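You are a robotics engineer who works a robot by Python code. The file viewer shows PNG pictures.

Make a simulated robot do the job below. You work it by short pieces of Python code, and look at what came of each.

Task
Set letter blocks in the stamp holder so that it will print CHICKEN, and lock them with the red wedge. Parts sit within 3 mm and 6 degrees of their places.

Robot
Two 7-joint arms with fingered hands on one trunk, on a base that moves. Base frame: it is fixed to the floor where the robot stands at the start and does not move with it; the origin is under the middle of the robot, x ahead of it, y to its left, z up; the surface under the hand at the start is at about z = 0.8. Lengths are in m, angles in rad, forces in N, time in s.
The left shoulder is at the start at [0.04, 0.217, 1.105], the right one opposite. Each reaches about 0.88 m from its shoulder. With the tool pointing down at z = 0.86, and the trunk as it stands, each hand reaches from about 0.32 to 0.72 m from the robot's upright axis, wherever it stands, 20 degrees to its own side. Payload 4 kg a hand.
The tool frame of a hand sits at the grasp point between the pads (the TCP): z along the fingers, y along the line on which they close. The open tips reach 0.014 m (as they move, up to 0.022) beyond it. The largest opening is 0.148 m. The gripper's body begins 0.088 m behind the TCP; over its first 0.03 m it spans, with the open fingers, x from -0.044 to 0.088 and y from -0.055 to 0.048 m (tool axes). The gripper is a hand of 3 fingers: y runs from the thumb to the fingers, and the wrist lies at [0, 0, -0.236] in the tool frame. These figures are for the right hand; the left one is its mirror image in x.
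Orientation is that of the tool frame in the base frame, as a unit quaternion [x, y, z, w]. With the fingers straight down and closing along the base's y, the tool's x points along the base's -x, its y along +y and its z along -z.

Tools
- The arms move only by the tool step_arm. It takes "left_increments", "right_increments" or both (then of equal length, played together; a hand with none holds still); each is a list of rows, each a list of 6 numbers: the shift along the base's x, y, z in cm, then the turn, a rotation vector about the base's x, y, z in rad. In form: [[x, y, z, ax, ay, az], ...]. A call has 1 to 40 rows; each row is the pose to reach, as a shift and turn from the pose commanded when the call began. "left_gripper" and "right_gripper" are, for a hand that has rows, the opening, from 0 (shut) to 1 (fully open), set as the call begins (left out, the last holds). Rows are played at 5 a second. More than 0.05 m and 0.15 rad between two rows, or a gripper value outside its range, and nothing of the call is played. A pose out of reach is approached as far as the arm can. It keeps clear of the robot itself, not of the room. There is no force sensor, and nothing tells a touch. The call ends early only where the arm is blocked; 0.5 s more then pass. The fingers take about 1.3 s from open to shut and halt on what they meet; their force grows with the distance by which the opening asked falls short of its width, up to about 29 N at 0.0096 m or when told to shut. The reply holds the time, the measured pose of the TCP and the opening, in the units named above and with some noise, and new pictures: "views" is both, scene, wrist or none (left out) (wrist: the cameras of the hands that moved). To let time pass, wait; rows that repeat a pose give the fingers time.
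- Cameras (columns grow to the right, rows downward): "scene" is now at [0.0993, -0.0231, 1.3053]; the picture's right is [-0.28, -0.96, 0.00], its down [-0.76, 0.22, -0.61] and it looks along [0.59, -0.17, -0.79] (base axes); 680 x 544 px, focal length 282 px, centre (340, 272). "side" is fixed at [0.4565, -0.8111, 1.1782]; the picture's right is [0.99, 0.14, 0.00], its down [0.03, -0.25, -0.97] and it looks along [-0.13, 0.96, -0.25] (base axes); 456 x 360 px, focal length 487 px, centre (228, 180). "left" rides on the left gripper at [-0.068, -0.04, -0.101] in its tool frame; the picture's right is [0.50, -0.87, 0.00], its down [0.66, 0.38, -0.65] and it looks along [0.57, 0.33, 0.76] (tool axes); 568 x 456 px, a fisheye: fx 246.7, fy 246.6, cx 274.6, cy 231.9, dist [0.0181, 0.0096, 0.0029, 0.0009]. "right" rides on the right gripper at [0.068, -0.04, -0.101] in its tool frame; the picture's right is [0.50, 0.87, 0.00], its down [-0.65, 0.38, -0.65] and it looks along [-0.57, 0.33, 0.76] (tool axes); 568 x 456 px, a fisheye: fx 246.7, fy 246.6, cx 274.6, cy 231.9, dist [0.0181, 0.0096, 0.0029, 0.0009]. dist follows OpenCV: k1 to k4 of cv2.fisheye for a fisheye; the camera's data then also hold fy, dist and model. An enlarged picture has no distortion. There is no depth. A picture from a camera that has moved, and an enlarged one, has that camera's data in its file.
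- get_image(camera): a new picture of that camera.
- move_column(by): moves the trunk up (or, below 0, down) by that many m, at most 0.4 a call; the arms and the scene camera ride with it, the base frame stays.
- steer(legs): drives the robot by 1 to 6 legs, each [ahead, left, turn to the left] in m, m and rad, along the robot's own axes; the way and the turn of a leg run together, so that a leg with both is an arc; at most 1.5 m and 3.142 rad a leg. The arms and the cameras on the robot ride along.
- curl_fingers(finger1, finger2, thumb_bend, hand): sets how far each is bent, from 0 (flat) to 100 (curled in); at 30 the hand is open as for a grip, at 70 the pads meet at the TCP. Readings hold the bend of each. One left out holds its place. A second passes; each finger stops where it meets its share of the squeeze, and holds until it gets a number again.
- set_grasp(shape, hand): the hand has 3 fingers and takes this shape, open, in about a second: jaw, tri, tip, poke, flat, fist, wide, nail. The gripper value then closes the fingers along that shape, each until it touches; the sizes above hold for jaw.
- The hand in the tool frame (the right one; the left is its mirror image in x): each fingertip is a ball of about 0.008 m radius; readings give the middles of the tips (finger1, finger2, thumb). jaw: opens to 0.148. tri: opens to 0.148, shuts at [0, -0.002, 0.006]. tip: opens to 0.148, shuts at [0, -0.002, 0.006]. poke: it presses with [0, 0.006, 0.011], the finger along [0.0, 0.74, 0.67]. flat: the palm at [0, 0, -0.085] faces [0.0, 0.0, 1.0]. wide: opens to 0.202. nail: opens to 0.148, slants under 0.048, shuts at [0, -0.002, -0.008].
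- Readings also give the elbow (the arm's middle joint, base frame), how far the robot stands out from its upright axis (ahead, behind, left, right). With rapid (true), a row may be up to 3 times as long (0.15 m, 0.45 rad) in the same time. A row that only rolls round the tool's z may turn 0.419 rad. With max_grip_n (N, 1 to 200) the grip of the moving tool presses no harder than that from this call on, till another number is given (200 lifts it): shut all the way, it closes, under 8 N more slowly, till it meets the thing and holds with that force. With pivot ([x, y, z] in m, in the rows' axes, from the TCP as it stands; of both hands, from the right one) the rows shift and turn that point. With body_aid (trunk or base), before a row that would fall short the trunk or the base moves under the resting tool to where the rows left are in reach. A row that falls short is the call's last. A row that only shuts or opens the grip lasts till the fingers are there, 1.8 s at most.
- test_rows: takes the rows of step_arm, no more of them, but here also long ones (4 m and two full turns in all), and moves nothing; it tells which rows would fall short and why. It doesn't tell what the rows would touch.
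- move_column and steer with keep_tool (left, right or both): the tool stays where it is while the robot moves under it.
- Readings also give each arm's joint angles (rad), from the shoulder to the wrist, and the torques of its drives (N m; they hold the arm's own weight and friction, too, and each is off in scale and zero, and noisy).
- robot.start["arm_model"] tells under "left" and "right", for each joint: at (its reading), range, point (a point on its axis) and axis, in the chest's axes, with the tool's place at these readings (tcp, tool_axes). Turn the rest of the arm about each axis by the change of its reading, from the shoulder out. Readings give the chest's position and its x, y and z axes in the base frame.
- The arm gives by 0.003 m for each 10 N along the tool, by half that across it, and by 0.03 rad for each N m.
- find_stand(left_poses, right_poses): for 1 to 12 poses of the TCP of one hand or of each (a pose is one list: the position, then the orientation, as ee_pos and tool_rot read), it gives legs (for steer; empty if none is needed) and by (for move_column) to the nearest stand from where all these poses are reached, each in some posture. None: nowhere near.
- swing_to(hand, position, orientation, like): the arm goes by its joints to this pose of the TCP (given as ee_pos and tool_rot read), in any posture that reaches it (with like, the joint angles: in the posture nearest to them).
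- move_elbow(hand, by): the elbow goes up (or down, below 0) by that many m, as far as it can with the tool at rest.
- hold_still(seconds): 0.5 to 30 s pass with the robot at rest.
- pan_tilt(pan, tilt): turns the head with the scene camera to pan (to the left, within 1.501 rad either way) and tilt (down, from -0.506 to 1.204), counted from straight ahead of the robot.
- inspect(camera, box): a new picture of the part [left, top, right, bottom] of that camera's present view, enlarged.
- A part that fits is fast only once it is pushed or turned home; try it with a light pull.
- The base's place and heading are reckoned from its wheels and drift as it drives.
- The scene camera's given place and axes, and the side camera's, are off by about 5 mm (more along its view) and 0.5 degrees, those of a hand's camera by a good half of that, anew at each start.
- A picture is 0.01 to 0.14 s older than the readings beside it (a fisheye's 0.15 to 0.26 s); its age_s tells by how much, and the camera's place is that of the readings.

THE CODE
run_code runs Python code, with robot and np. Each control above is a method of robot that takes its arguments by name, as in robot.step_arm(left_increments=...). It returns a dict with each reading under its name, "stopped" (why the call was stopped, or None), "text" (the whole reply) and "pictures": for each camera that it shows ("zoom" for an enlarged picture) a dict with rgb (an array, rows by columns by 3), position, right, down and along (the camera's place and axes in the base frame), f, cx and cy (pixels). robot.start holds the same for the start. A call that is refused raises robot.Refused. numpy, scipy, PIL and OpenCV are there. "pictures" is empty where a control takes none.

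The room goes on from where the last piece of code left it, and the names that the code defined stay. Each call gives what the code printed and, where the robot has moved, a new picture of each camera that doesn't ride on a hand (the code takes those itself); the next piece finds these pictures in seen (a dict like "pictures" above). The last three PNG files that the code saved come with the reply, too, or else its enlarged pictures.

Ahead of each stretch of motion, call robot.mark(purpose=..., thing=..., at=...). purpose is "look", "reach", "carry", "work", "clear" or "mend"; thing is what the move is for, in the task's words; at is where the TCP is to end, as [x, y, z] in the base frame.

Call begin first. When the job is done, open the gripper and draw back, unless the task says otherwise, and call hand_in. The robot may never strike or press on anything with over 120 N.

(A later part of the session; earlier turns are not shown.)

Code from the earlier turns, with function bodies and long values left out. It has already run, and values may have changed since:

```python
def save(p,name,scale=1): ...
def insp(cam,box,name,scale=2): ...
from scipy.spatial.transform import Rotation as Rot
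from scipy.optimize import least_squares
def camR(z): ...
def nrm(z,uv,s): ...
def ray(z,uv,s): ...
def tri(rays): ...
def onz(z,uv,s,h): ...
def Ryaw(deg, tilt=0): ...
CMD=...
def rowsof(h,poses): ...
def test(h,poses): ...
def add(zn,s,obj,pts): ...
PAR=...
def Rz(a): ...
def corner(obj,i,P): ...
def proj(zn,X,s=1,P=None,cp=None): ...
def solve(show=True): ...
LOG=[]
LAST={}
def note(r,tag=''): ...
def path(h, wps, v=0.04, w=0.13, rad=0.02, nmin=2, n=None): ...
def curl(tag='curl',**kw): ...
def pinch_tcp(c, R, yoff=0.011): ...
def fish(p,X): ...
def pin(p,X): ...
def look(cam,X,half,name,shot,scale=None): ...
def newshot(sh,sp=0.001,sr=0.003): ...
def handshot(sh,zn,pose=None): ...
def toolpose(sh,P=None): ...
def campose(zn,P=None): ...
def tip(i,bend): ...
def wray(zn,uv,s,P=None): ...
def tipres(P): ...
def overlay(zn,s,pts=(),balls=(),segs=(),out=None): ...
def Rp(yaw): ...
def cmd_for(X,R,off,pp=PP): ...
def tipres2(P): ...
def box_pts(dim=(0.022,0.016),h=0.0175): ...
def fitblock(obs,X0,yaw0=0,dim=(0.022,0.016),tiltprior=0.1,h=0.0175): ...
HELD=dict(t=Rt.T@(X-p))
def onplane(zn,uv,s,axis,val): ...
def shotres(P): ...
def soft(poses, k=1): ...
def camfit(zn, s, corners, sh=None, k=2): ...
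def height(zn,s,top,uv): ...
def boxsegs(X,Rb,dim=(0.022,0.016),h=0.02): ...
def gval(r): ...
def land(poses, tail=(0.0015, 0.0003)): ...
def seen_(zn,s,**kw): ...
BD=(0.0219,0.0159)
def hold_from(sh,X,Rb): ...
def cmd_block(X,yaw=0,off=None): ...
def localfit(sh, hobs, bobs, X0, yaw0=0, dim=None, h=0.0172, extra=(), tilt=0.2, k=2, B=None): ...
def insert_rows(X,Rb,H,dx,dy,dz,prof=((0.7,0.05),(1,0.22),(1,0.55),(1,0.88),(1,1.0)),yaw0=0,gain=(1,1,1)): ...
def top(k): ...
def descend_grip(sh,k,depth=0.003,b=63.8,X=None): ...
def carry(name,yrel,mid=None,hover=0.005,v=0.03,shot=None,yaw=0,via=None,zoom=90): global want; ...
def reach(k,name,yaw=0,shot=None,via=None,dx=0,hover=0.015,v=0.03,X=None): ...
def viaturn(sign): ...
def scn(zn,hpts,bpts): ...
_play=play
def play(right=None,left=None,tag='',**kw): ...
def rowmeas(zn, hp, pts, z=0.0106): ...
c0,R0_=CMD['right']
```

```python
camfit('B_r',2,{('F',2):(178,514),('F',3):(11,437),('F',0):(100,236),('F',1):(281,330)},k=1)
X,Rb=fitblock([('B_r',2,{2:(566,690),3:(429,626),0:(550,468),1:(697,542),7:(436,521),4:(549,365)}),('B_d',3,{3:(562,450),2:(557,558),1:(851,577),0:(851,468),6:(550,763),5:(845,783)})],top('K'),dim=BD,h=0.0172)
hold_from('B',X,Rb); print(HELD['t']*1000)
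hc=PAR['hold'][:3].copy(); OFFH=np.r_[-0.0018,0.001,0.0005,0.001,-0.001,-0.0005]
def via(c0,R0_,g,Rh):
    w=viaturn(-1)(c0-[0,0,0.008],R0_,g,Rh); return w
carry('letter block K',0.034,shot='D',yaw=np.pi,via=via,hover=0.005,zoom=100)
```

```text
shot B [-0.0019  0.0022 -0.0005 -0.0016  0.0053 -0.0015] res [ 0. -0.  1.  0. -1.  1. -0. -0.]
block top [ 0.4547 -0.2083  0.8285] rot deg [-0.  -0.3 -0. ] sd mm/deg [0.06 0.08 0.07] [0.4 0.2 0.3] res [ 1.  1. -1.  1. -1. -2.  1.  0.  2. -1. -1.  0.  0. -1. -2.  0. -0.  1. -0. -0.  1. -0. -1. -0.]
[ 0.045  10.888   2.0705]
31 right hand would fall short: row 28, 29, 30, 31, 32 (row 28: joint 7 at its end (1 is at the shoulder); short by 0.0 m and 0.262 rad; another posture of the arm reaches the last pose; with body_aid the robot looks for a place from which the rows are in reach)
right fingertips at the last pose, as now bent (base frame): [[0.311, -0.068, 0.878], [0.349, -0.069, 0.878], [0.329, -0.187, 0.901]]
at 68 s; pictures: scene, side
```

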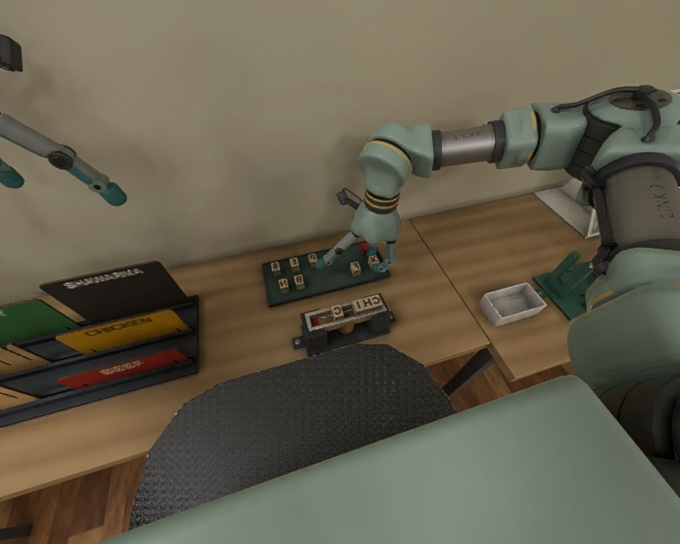

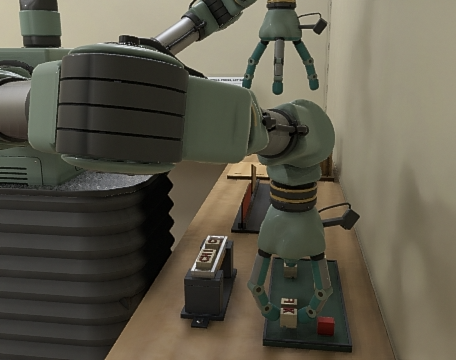

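```python
for t in LOG:
    if t[0] in('aboveC1','hover1','hoverI','overH','hover','inH','overC2','slide','overK','liftK'): print(t[0],t[1],t[3]['right_joint angles'],t[3]['right_elbow'])
AM=robot.start['arm_model']['right']
def fk(q):
    pts=[np.array(p) for p in AM['point']]; ax=[np.array(a)/np.linalg.norm(a) for a in AM['axis']]
    R=np.eye(3); t=np.zeros(3); el=None
    for i in range(7):
        Q=Rot.from_rotvec(ax[i]*(q[i]-AM['at'][i])).as_matrix()
        if i==3: el=R@pts[3]+t
        t=t+R@(pts[i]-Q@pts[i]); R=R@Q
    cp=np.array(LAST['chest position']); CA=np.array(LAST['chest axes']).T
    return cp+CA@(R@np.array(AM['tcp'])+t), CA@R@np.array(AM['tool_axes']).T, cp+CA@el
q0=np.array(LAST['right_joint angles']); print(fk(q0))
def ik(p,R,ez,q):
    def f(q):
        a,b,e=fk(q); return np.r_[a-p,0.3*Rot.from_matrix(b@R.as_matrix().T).as_rotvec(),e[2]-ez]
    r=least_squares(f,q); return r.x,np.abs(r.fun).max()
qa=np.array([t for t in LOG if t[0]=='inH'][0][3]['right_joint angles'])
for nm,p in (('K',[0.331,-0.08,0.887]),('W',[0.331,-0.058,0.887]),('push',[0.351,-0.045,0.887]),('pickN',[0.456,-0.019,0.832]),('pickE',[0.506,-0.052,0.832])):
    for ez in (1.0,1.05,1.1,1.15,1.2,1.25):
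        q,e=ik(np.array(p),Rp(0),ez,qa); print(nm,ez,q.round(2),round(e,4))
```

```text
aboveC1 [ 0.4559 -0.0842  0.872 ] [1.484, 0.464, -1.436, 1.894, -2.323, 2.077, 2.405] [0.3789, -0.3529, 1.0778]
hover1 [ 0.3309 -0.1689  0.8992] [1.522, 0.712, -1.368, 2.431, -2.238, 2.196, 2.522] [0.3361, -0.4313, 1.0972]
hoverI [ 0.3247 -0.1078  0.8958] [1.562, 0.52, -1.438, 2.519, -2.34, 2.115, 2.309] [0.3747, -0.3724, 1.1063]
overH [ 0.5066 -0.1363  0.85  ] [1.496, 0.518, -1.511, 1.719, -2.325, 2.018, 2.094] [0.3724, -0.3727, 1.0812]
hover [ 0.332  -0.1461  0.8978] [1.484, 0.66, -1.337, 2.396, -2.236, 2.182, 2.51] [0.3454, -0.4177, 1.0859]
inH [ 0.3305 -0.1482  0.8905] [1.489, 0.637, -1.372, 2.416, -2.285, 2.213, 2.576] [0.3492, -0.4105, 1.0823]
overC2 [ 0.5065 -0.1781  0.8469] [1.492, 0.616, -1.518, 1.747, -2.318, 2.002, 2.04] [0.3504, -0.4009, 1.0817]
hover [ 0.3314 -0.0764  0.8991] [1.778, 0.48, -1.681, 2.337, -1.958, 1.674, -0.225] [0.3735, -0.3597, 1.1739]
slide [ 0.3326 -0.1034  0.8865] [1.759, 0.571, -1.71, 2.368, -1.984, 1.656, -0.251] [0.3585, -0.3898, 1.1601]
overK [ 0.4563 -0.1993  0.8468] [1.726, 0.768, -1.852, 1.972, -1.983, 1.58, -0.852] [0.3227, -0.449, 1.1417]
liftK [ 0.4566 -0.1997  0.8396] [1.709, 0.768, -1.855, 1.967, -1.993, 1.566, -0.848] [0.3187, -0.4492, 1.1333]
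(array([ 0.4532, -0.1966,  0.8421]), array([[ 1.    , -0.0065, -0.0005],
       [-0.0064, -0.9988,  0.0481],
       [-0.0008, -0.0481, -0.9989]]), array([ 0.3225, -0.448 ,  1.1354]))
K 1.0 [ 1.23  0.35 -1.11  2.31 -2.96  2.96  2.07] 0.0
K 1.05 [ 1.39  0.4  -1.29  2.31 -2.46  2.41  2.54] 0.0
K 1.1 [ 1.55  0.43 -1.48  2.31 -2.23  2.1   2.73] 0.0
K 1.15 [ 1.71  0.43 -1.66  2.31 -2.06  1.83  2.86] 0.0
K 1.2 [ 1.87  0.41 -1.84  2.31 -1.91  1.58  2.95] 0.0
K 1.25 [ 2.03  0.35 -2.03  2.31 -1.77  1.33  3.01] 0.0
W 1.0 [ 1.24  0.28 -1.13  2.27 -2.99  2.97  2.09] 0.0
W 1.05 [ 1.39  0.34 -1.31  2.27 -2.47  2.41  2.57] 0.0
W 1.1 [ 1.55  0.36 -1.48  2.27 -2.23  2.1   2.76] 0.0
W 1.15 [ 1.71  0.36 -1.65  2.27 -2.05  1.83  2.89] 0.0
W 1.2 [ 1.86  0.34 -1.83  2.27 -1.9   1.58  2.97] 0.0
W 1.25 [ 2.02  0.28 -2.01  2.27 -1.76  1.33  3.03] 0.0
push 1.0 [ 1.24  0.26 -1.13  2.18 -3.07  3.01  1.97] 0.0
push 1.05 [ 1.39  0.31 -1.31  2.18 -2.5   2.42  2.49] 0.0
push 1.1 [ 1.55  0.34 -1.48  2.18 -2.24  2.1   2.7 ] 0.0
push 1.15 [ 1.71  0.34 -1.66  2.18 -2.05  1.83  2.82] 0.0
push 1.2 [ 1.86  0.31 -1.84  2.18 -1.89  1.58  2.91] 0.0
push 1.25 [ 2.02  0.25 -2.02  2.18 -1.72  1.32  2.96] 0.0
pickN 1.0 [ 1.25  0.23 -1.26  1.74 -2.79  2.44  2.06] 0.0
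pickN 1.05 [ 1.41  0.26 -1.47  1.74 -2.44  2.1   2.32] 0.0
pickN 1.1 [ 1.57  0.26 -1.69  1.74 -2.17  1.82  2.48] 0.0
pickN 1.15 [ 1.72  0.22 -1.9   1.74 -1.93  1.56  2.59] 0.0
pickN 1.2 [ 1.88  0.15 -2.12  1.74 -1.69  1.29  2.65] 0.0
pickN 1.25 [ 2.04  0.03 -2.36  1.74 -1.37  1.    2.63] 0.0
pickE 1.0 [ 1.25  0.26 -1.19  1.59 -2.85  2.44  1.84] 0.0
pickE 1.05 [ 1.41  0.3  -1.44  1.59 -2.46  2.1   2.12] 0.0
pickE 1.1 [ 1.57  0.3  -1.69  1.59 -2.16  1.82  2.28] 0.0
pickE 1.15 [ 1.73  0.27 -1.93  1.59 -1.89  1.55  2.39] 0.0
pickE 1.2 [ 1.88  0.18 -2.19  1.59 -1.6   1.28  2.43] 0.0
pickE 1.25 [ 2.04  0.03 -2.49  1.59 -1.19  0.97  2.37] 0.0
at 68 s; pictures: none, as the robot has not moved
```

```python
want=hc+[0,0.034,0.025]; g,Rh=cmd_block(want,np.pi,OFFH); c0,R0_=CMD['right']
def mk(fs,xs,ys,zs):
    rest=(Rh*(Rot.from_rotvec([0,0,-np.pi])*R0_).inv()).as_rotvec()
    Ri=lambda f: Rot.from_rotvec(rest*f)*Rot.from_rotvec([0,0,-np.pi*f])*R0_
    return [(c0+[0,0,0.027],R0_)]+[(np.array([x,y,z]),Ri(f)) for f,x,y,z in zip(fs,xs,ys,zs)]+[(g+[0.002,0,0.02],Rh),(g,Rh)]
V={'a':mk([.3,.65,1],[.44,.42,.40],[-.18,-.16,-.14],[.895,.91,.92]),
   'b':mk([.3,.6,.9],[.43,.41,.38],[-.17,-.14,-.11],[.895,.91,.92]),
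   'c':mk([.3,.65,1],[.44,.43,.42],[-.19,-.18,-.17],[.88,.89,.90])}
for k,w in V.items():
    pr=land(path('right',w,v=0.03,rad=0.018)); print(k,len(pr),robot.test_rows(right_increments=rowsof('right',pr+[(g-[0,0,0.014],Rh)]))['text'][:330])
```

```text
a 34 right hand would fall short: row 28, 29, 30, 31, 32, 33, 34, 35 (row 28: joint 7 at its end (1 is at the shoulder); short by 0.004 m and 0.611 rad; another posture of the arm reaches the last pose; with body_aid the robot looks for a place from which the rows are in reach)
right fingertips at the last pose, as now bent (base fra
b 31 right hand would fall short: row 28, 29, 30, 31, 32 (row 28: joint 7 at its end (1 is at the shoulder); short by 0.002 m and 0.244 rad; another posture of the arm reaches the last pose; with body_aid the robot looks for a place from which the rows are in reach)
right fingertips at the last pose, as now bent (base frame): [[0.311
c 35 right hand would fall short: row 27, 28, 29, 30, 31, 32, 33, 34, 35, 36 (row 27: joint 7 at its end (1 is at the shoulder); short by 0.003 m and 0.785 rad; another posture of the arm reaches the last pose; with body_aid the robot looks for a place from which the rows are in reach)
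right fingertips at the last pose, as now bent (
at 68 s; pictures: scene, side
```

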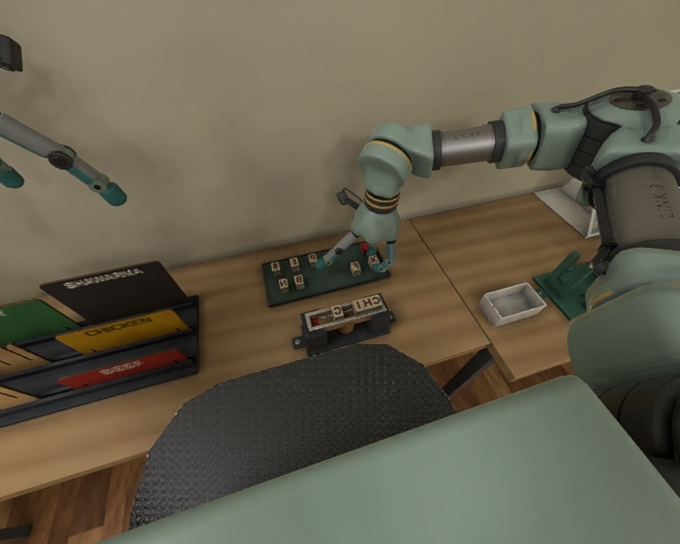

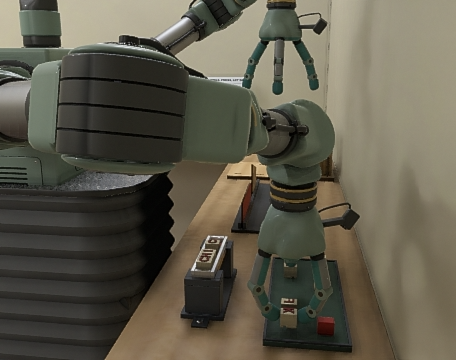

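```python
def rowsof(h,poses):
    p0,R0_=CMD[h]; out=[]; prev=np.zeros(3)
    for p,R in poses:
        v=(R*R0_.inv()).as_rotvec(); n=np.linalg.norm(v)
        if n>1:
            w=v-2*np.pi*v/n
            if np.linalg.norm(w-prev)<np.linalg.norm(v-prev): v=w
        prev=v; out.append(list(map(float,np.r_[(np.array(p)-p0)*100,v])))
    return out
carry('letter block K',0.034,shot='D',yaw=np.pi,via=via,hover=0.005,zoom=100)
print(LAST['right_joint angles'])
```

```text
31 every row is in reach
right fingertips at the last pose, as now bent (base frame): [[0.311, -0.068, 0.878], [0.349, -0.069, 0.878], [0.329, -0.187, 0.901]]
hover t 75.0 stop None pos [ 0.3296 -0.0792  0.898 ] err mm [-1.9  1.6 -0.4] rot err deg [-0.01  0.19  0.28]
   bend [63.0, 63.0, 16.0] tips [[0.0187, 0.0102, 0.0066], [-0.019, 0.0107, 0.0063], [-0.0007, -0.1096, -0.0108]] w 0.1075 chest [0.0041, 0.0009, 1.101]
D_r campos [ 0.2597 -0.115   1.0019] f 609.7 age 0.235
D_d campos [ 0.4565 -0.8111  1.1782] f 2921.8 age 0.108
D_s campos [ 0.0996 -0.0212  1.3017] f 2560.5 age 0.023
[1.513, 0.414, -1.367, 2.321, -2.283, 2.243, 2.679]
at 75 s; pictures: scene, side, D_r.png, D_d.png, D_s.png
```

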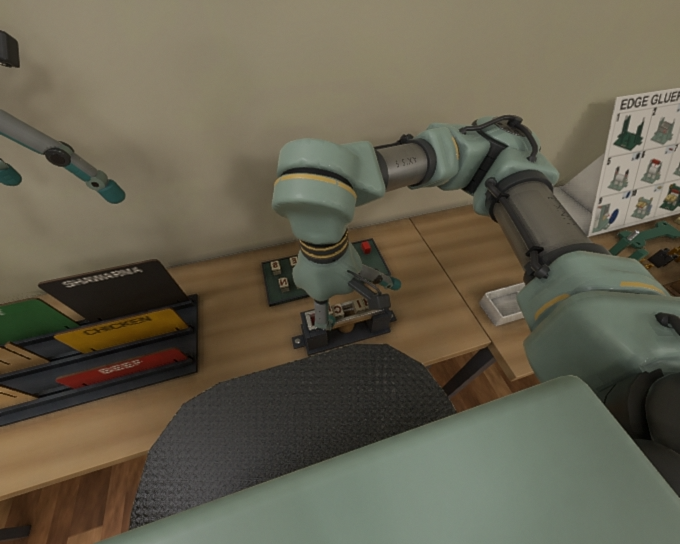

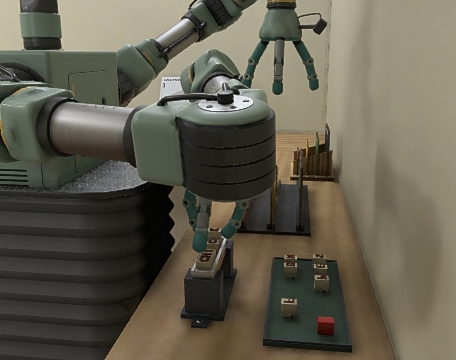

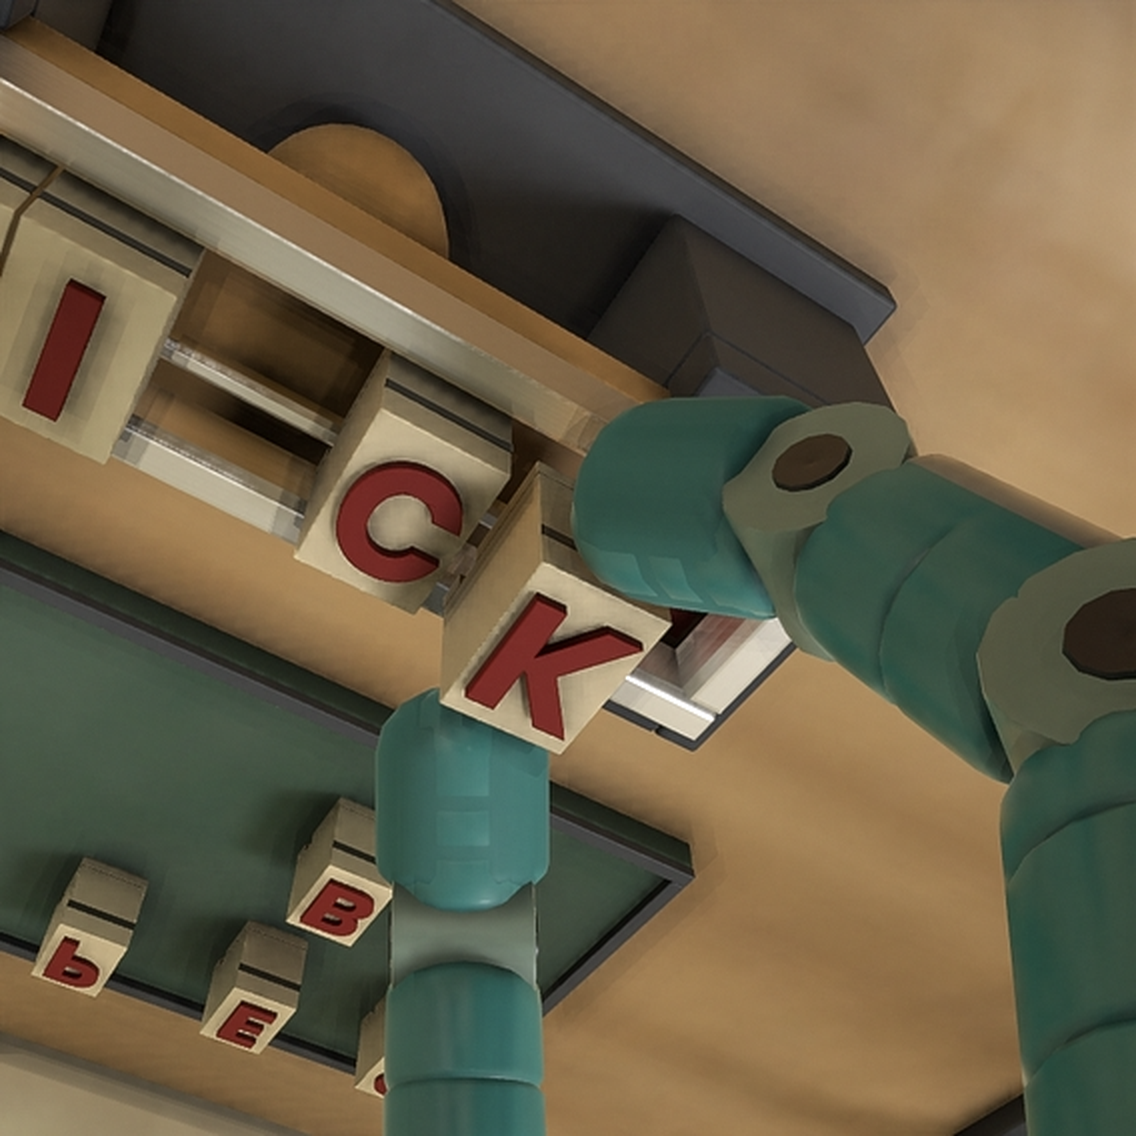

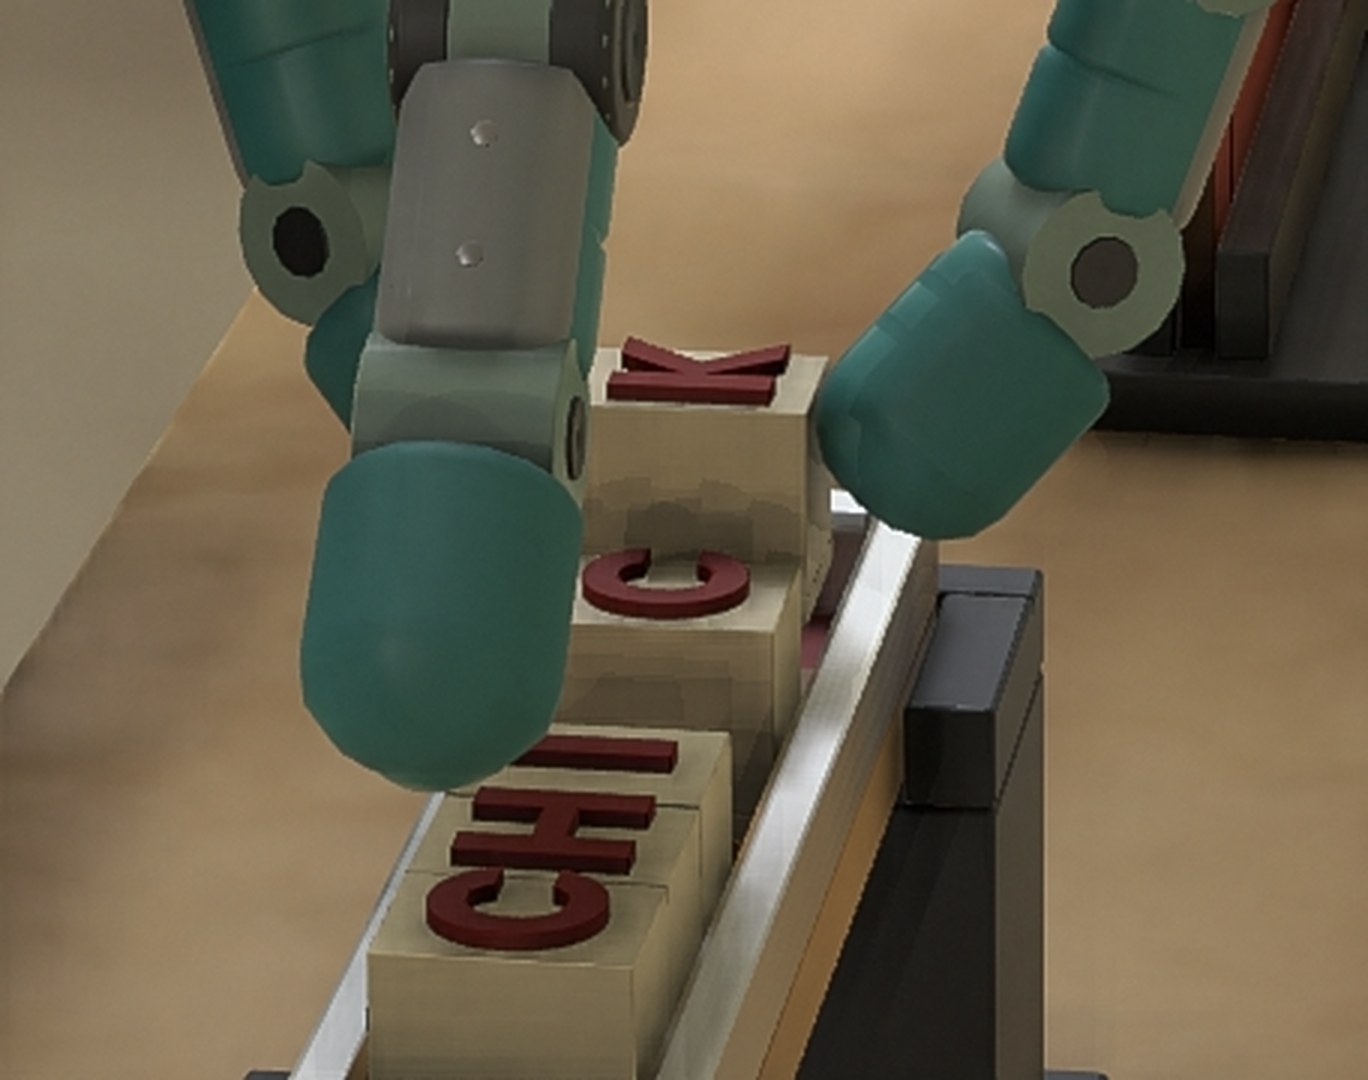

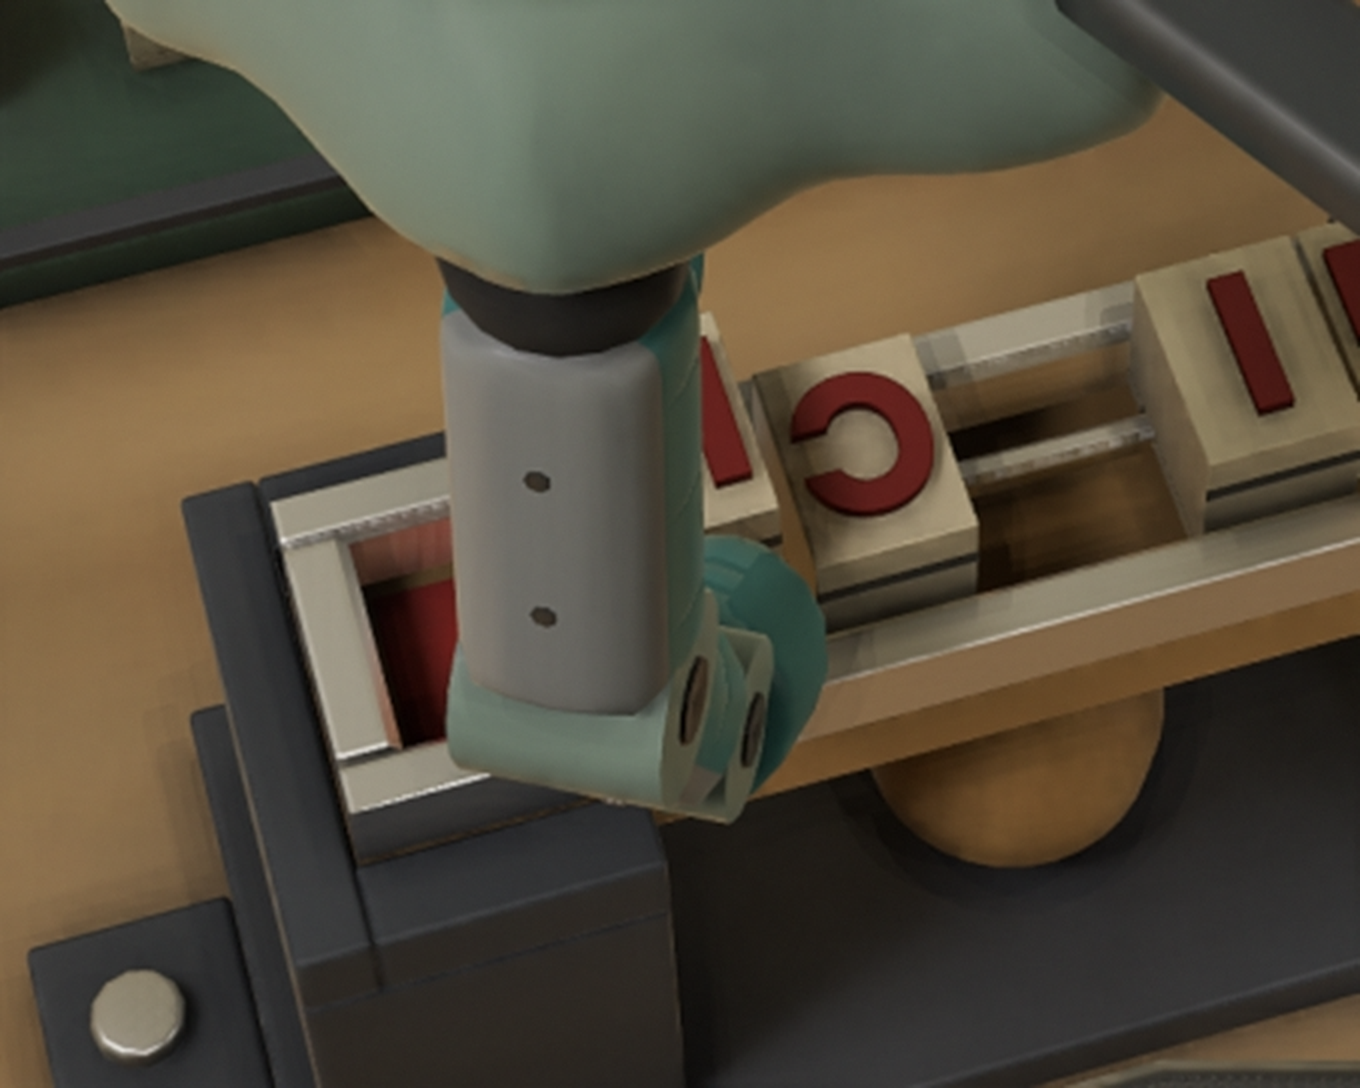

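```python
PAR.pop('T_B',None)
Hs=PAR['hold']+[-0.0002,-0.0003,0,-0.001]; H=Hs
so=scn('D_s',{0:(270,503),3:(352,815)},{1:(711,314),2:(778,510)})
X,Rb,H,rel,foot=localfit('D',[('D_r',2,{0:(696,740)})],
  [('D_r',2,{0:(560,754),1:(440,701),2:(542,560),3:(672,624),5:(442,613),6:(539,473)}),('D_d',3,{1:(807,414),0:(828,358)}),so],want,
  extra=[('D_r',2,'P',{0:(95,996),1:(32,974)}),('D_r',2,'E',{0:(258,1053),1:(200,1032),3:(297,1009)}),('D_r',2,'B',{0:(349,946),1:(286,920)})])
X2,_=fitblock([('D_r',2,{0:(414,612),1:(294,557),3:(511,476)}),('D_d',3,{1:(773,632),0:(798,568)})],hc+[0,0.015,0.0106],dim=BD,tiltprior=0.005); print('C2 rel',(X2-H[:3])*1000)
```

```text
scene shift [-1.2433  0.6608]
T [-0.0023  0.0014  0.0006  0.0011  0.0047  0.006 ] holder shift mm [-0.19 -0.21] yaw -0.01 res [ 0.  1.  1. -0. -1. -1.  0.  0. -1.  0. -1. -0.  2.  0.  0.  1.  0.  0. -1.  1.  1.  0. -0. -1.  2. -3. -2.  1. -1.  1.  2. -1. -1. -1.  0.  1.]
top rel [ 0.08 34.89 23.72] foot rel [ 0.31 34.42  3.72] rot deg [-1.3 -0.6  0.8]
in tool [-0.48 11.23  3.42]
block top [ 0.3296 -0.0884  0.8824] rot deg [-0.1  0.   0.7] sd mm/deg [0.1  0.14 0.14] [0.3 0.3 0.5] res [ 1.  3. -1.  0. -1. -0. -1.  2. -1. -1.]
C2 rel [ 0.1006 14.816  11.0291]
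at 75 s; pictures: none, as the robot has not moved
```

```python
rows=insert_rows(X,Rb,H,-foot[0]*0.8,-0.001,0.0144-rel[2],prof=((0.7,0.15),(1,0.45),(1,0.8),(1,1.0)),gain=(0.5,0.7,0.8))
pe,Re=rows[-1]; dy=0.0086-(rel[1]-0.001)
rows+=[(pe+[0,dy*f,0],Re) for f in (0.05,0.16,0.32,0.48,0.64,0.79,0.91,0.98,1.0)]
play(right=rows,tag='inK')
look('right',hc+[0,0.0,0.008],100,'E_r','E');look('side',hc+[0,-0.02,0.005],30,'E_d','E'); look('scene',hc+[0,0,0.005],45,'E_s','cE');
```

```text
inK t 77.9 stop None pos [ 0.3307 -0.1065  0.8904] err mm [-0.6  0.9  1.4] rot err deg [-0.11  0.17 -0.08]
   bend [63.0, 63.0, 16.0] tips [[0.0187, 0.0102, 0.0066], [-0.019, 0.0107, 0.0063], [-0.0007, -0.1096, -0.0108]] w 0.1075 chest [0.004, 0.0008, 1.101]
E_r campos [ 0.2599 -0.1397  0.9909] f 612.3 age 0.237
E_d campos [ 0.4565 -0.8111  1.1782] f 2921.8 age 0.076
E_s campos [ 0.0996 -0.0213  1.3017] f 1707.0 age 0.024
at 78 s; pictures: scene, side, E_r.png, E_d.png, E_s.png
```

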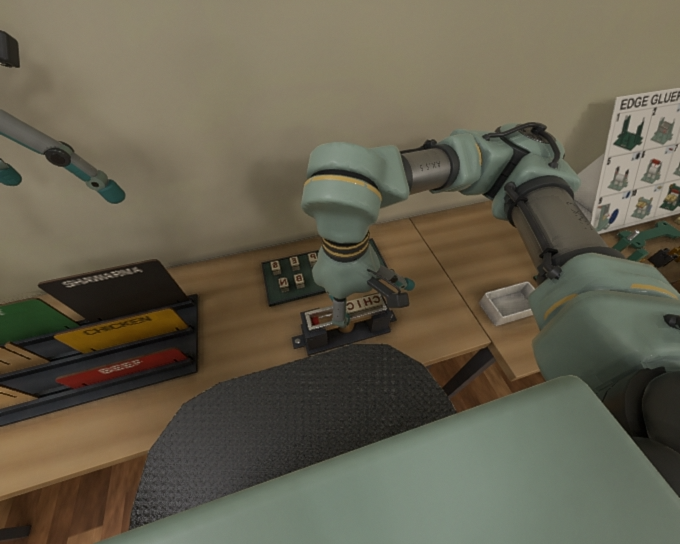

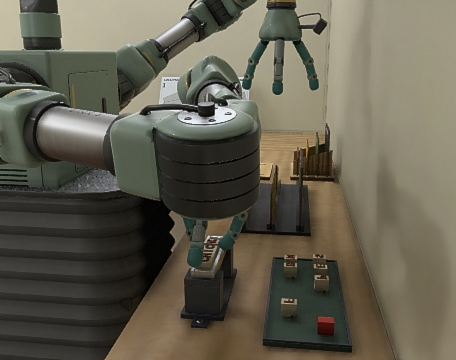

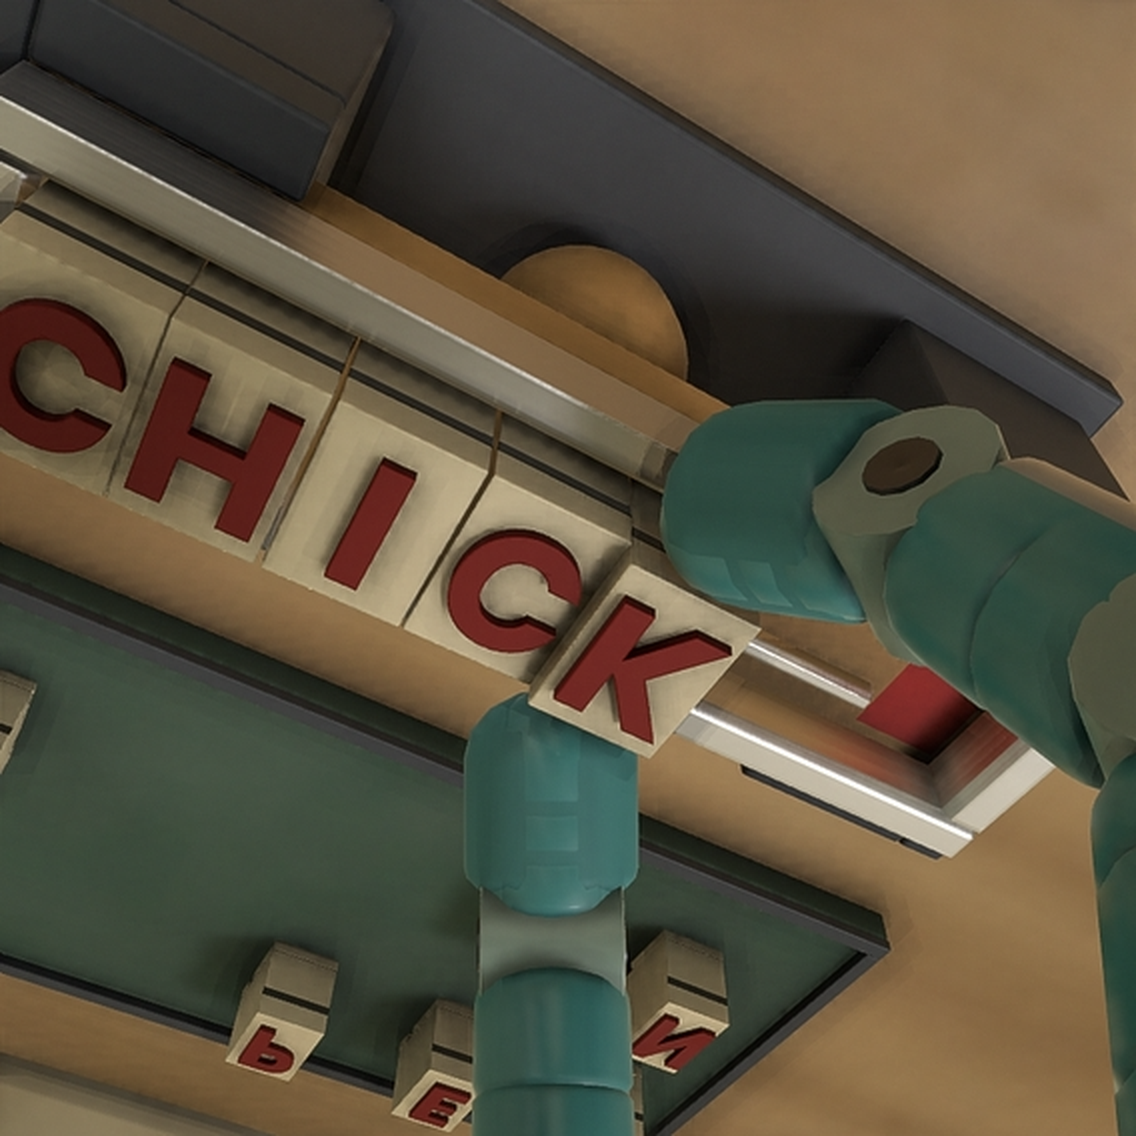

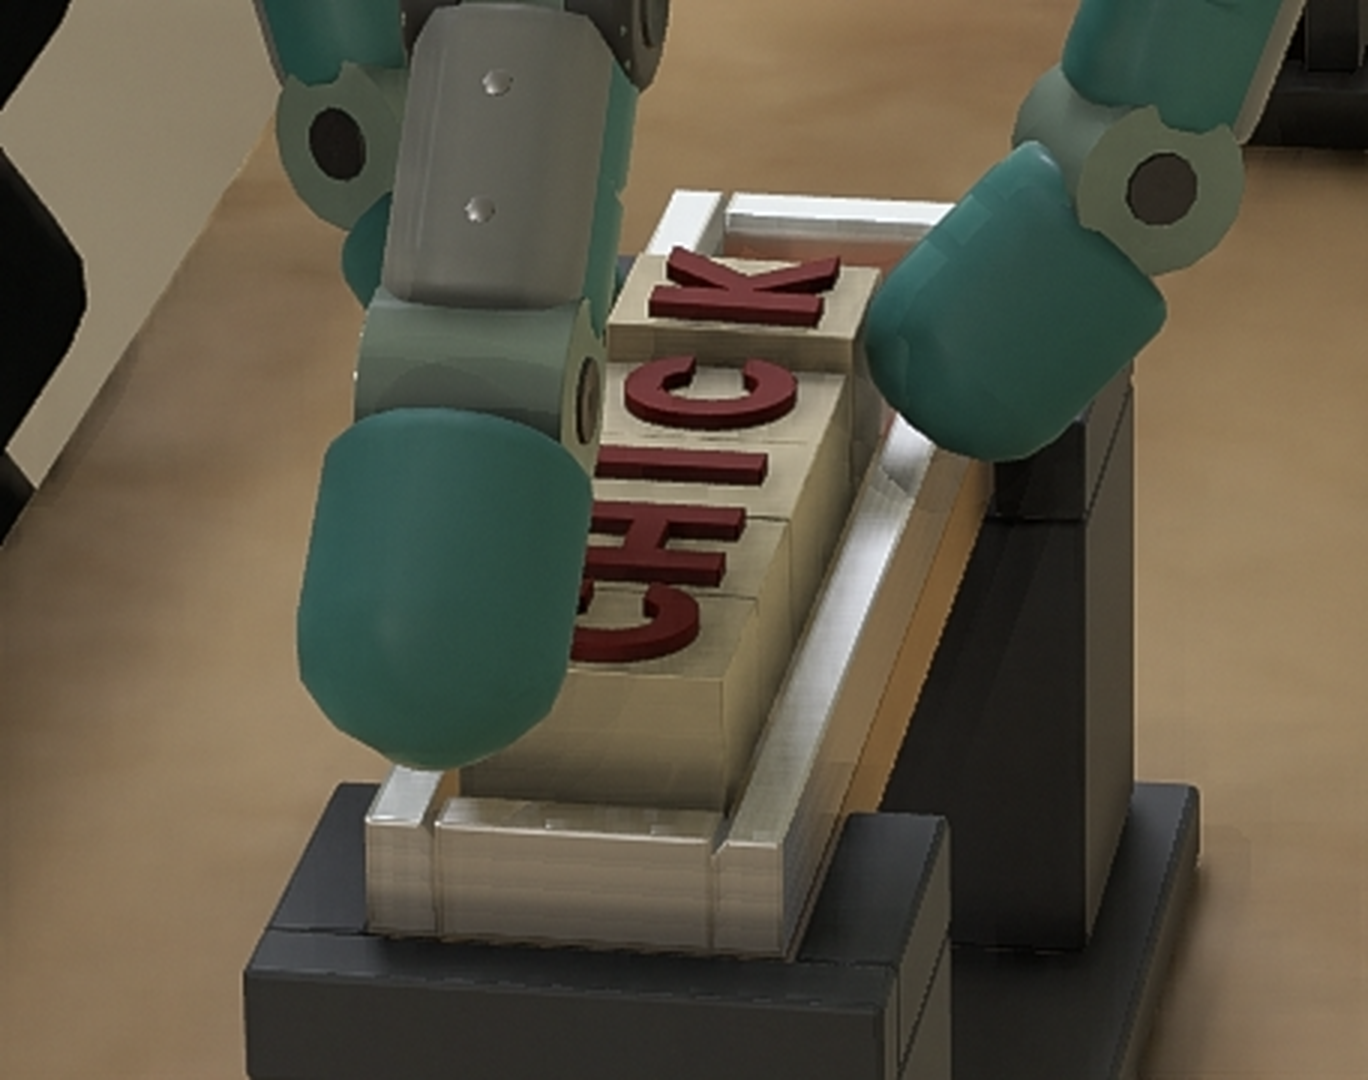

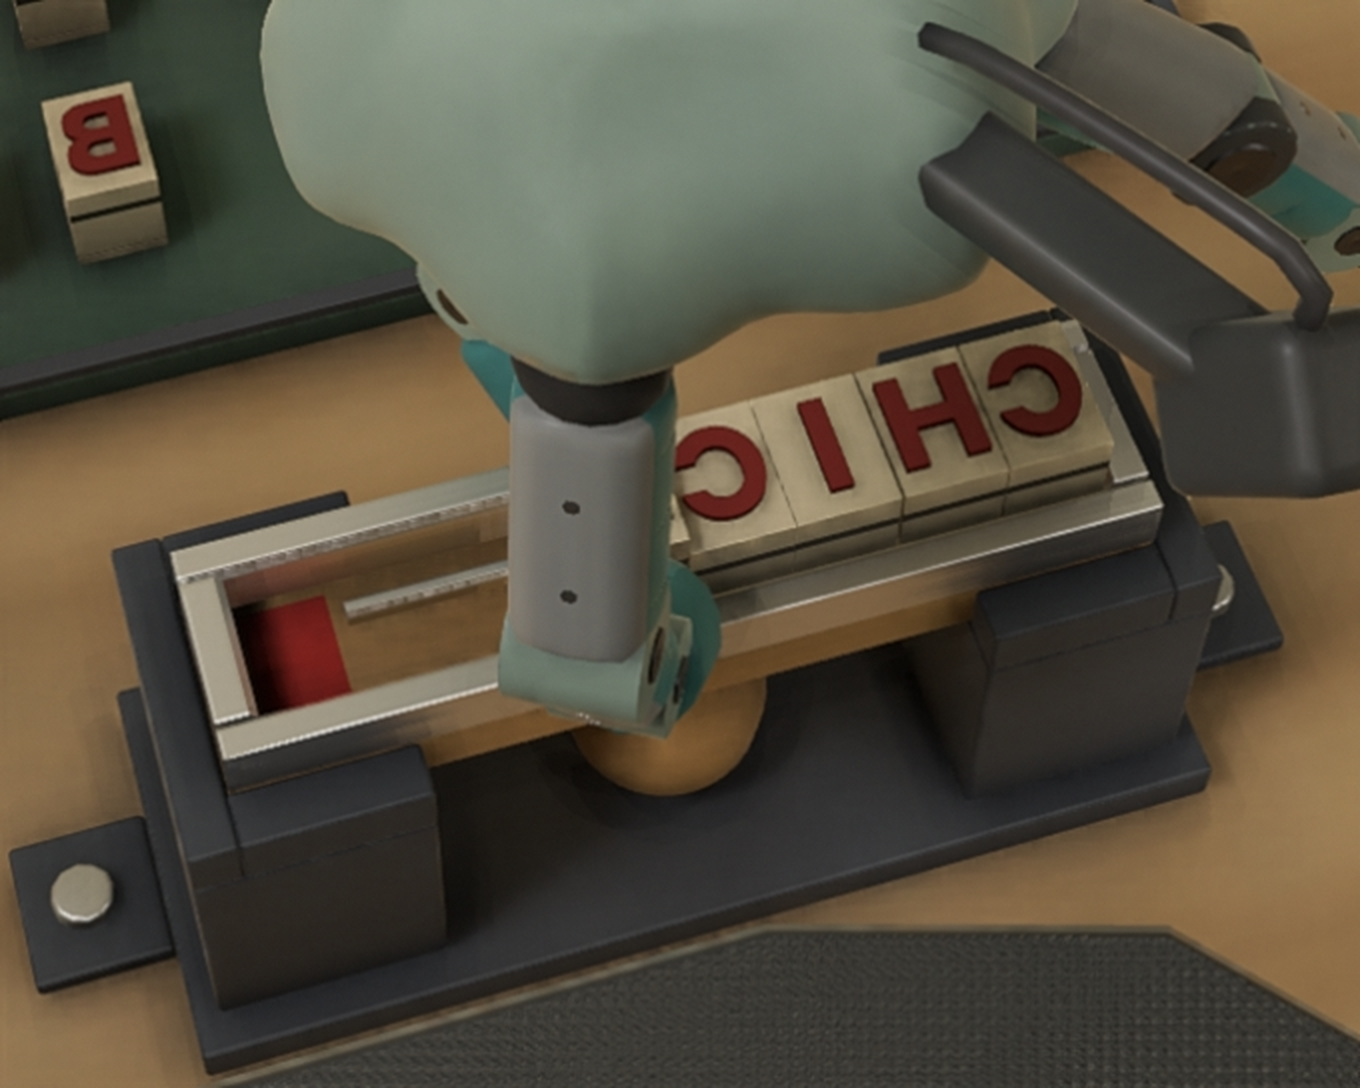

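```python
robot.mark(purpose='clear',thing='letter block K',at=list(map(float,CMD['right'][0]+[0,0,0.03])))
curl(finger1=61.2,finger2=61.2)
PAR.pop('T_D',None)
OFFT=np.r_[-0.0018,0.001,0.0003,0.002,0.002,-0.001]
if abs(LAST['right_fingertips'][0][0])>0.0198 and abs(LAST['right_fingertips'][1][0])>0.0198:
    reach('E','letter block E',shot='F',dx=0.0004)
```

```text
curl t 78.8 stop None pos [ 0.3309 -0.1067  0.8905] err mm [-0.4  0.7  1.5] rot err deg [-0.11  0.17 -0.08]
   bend [61.0, 61.0, 16.0] tips [[0.0203, 0.0116, 0.0061], [-0.0206, 0.0107, 0.0062], [-0.0001, -0.1081, -0.0098]] w 0.1096 chest [0.004, 0.0008, 1.101]
13 every row is in reach
right fingertips at the last pose, as now bent (base frame): [[0.485, -0.039, 0.825], [0.527, -0.039, 0.825], [0.506, -0.159, 0.848]]
overE t 81.5 stop None pos [ 0.5066 -0.0505  0.8469] err mm [-0.5  1.6  0.2] rot err deg [ 0.14 -0.01 -0.27]
   bend [61.0, 61.0, 16.0] tips [[0.0203, 0.0116, 0.0061], [-0.0206, 0.0107, 0.0062], [-0.0001, -0.1081, -0.0098]] w 0.1096 chest [0.0045, 0.0011, 1.101]
F_r campos [ 0.4365 -0.0859  0.9508] f 604.1 age 0.238
F_d campos [ 0.4565 -0.8111  1.1782] f 2921.8 age 0.078
F_s campos [ 0.1001 -0.0209  1.3017] f 1699.4 age 0.026
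at 82 s; pictures: scene, side, F_r.png, F_d.png, F_s.png
```

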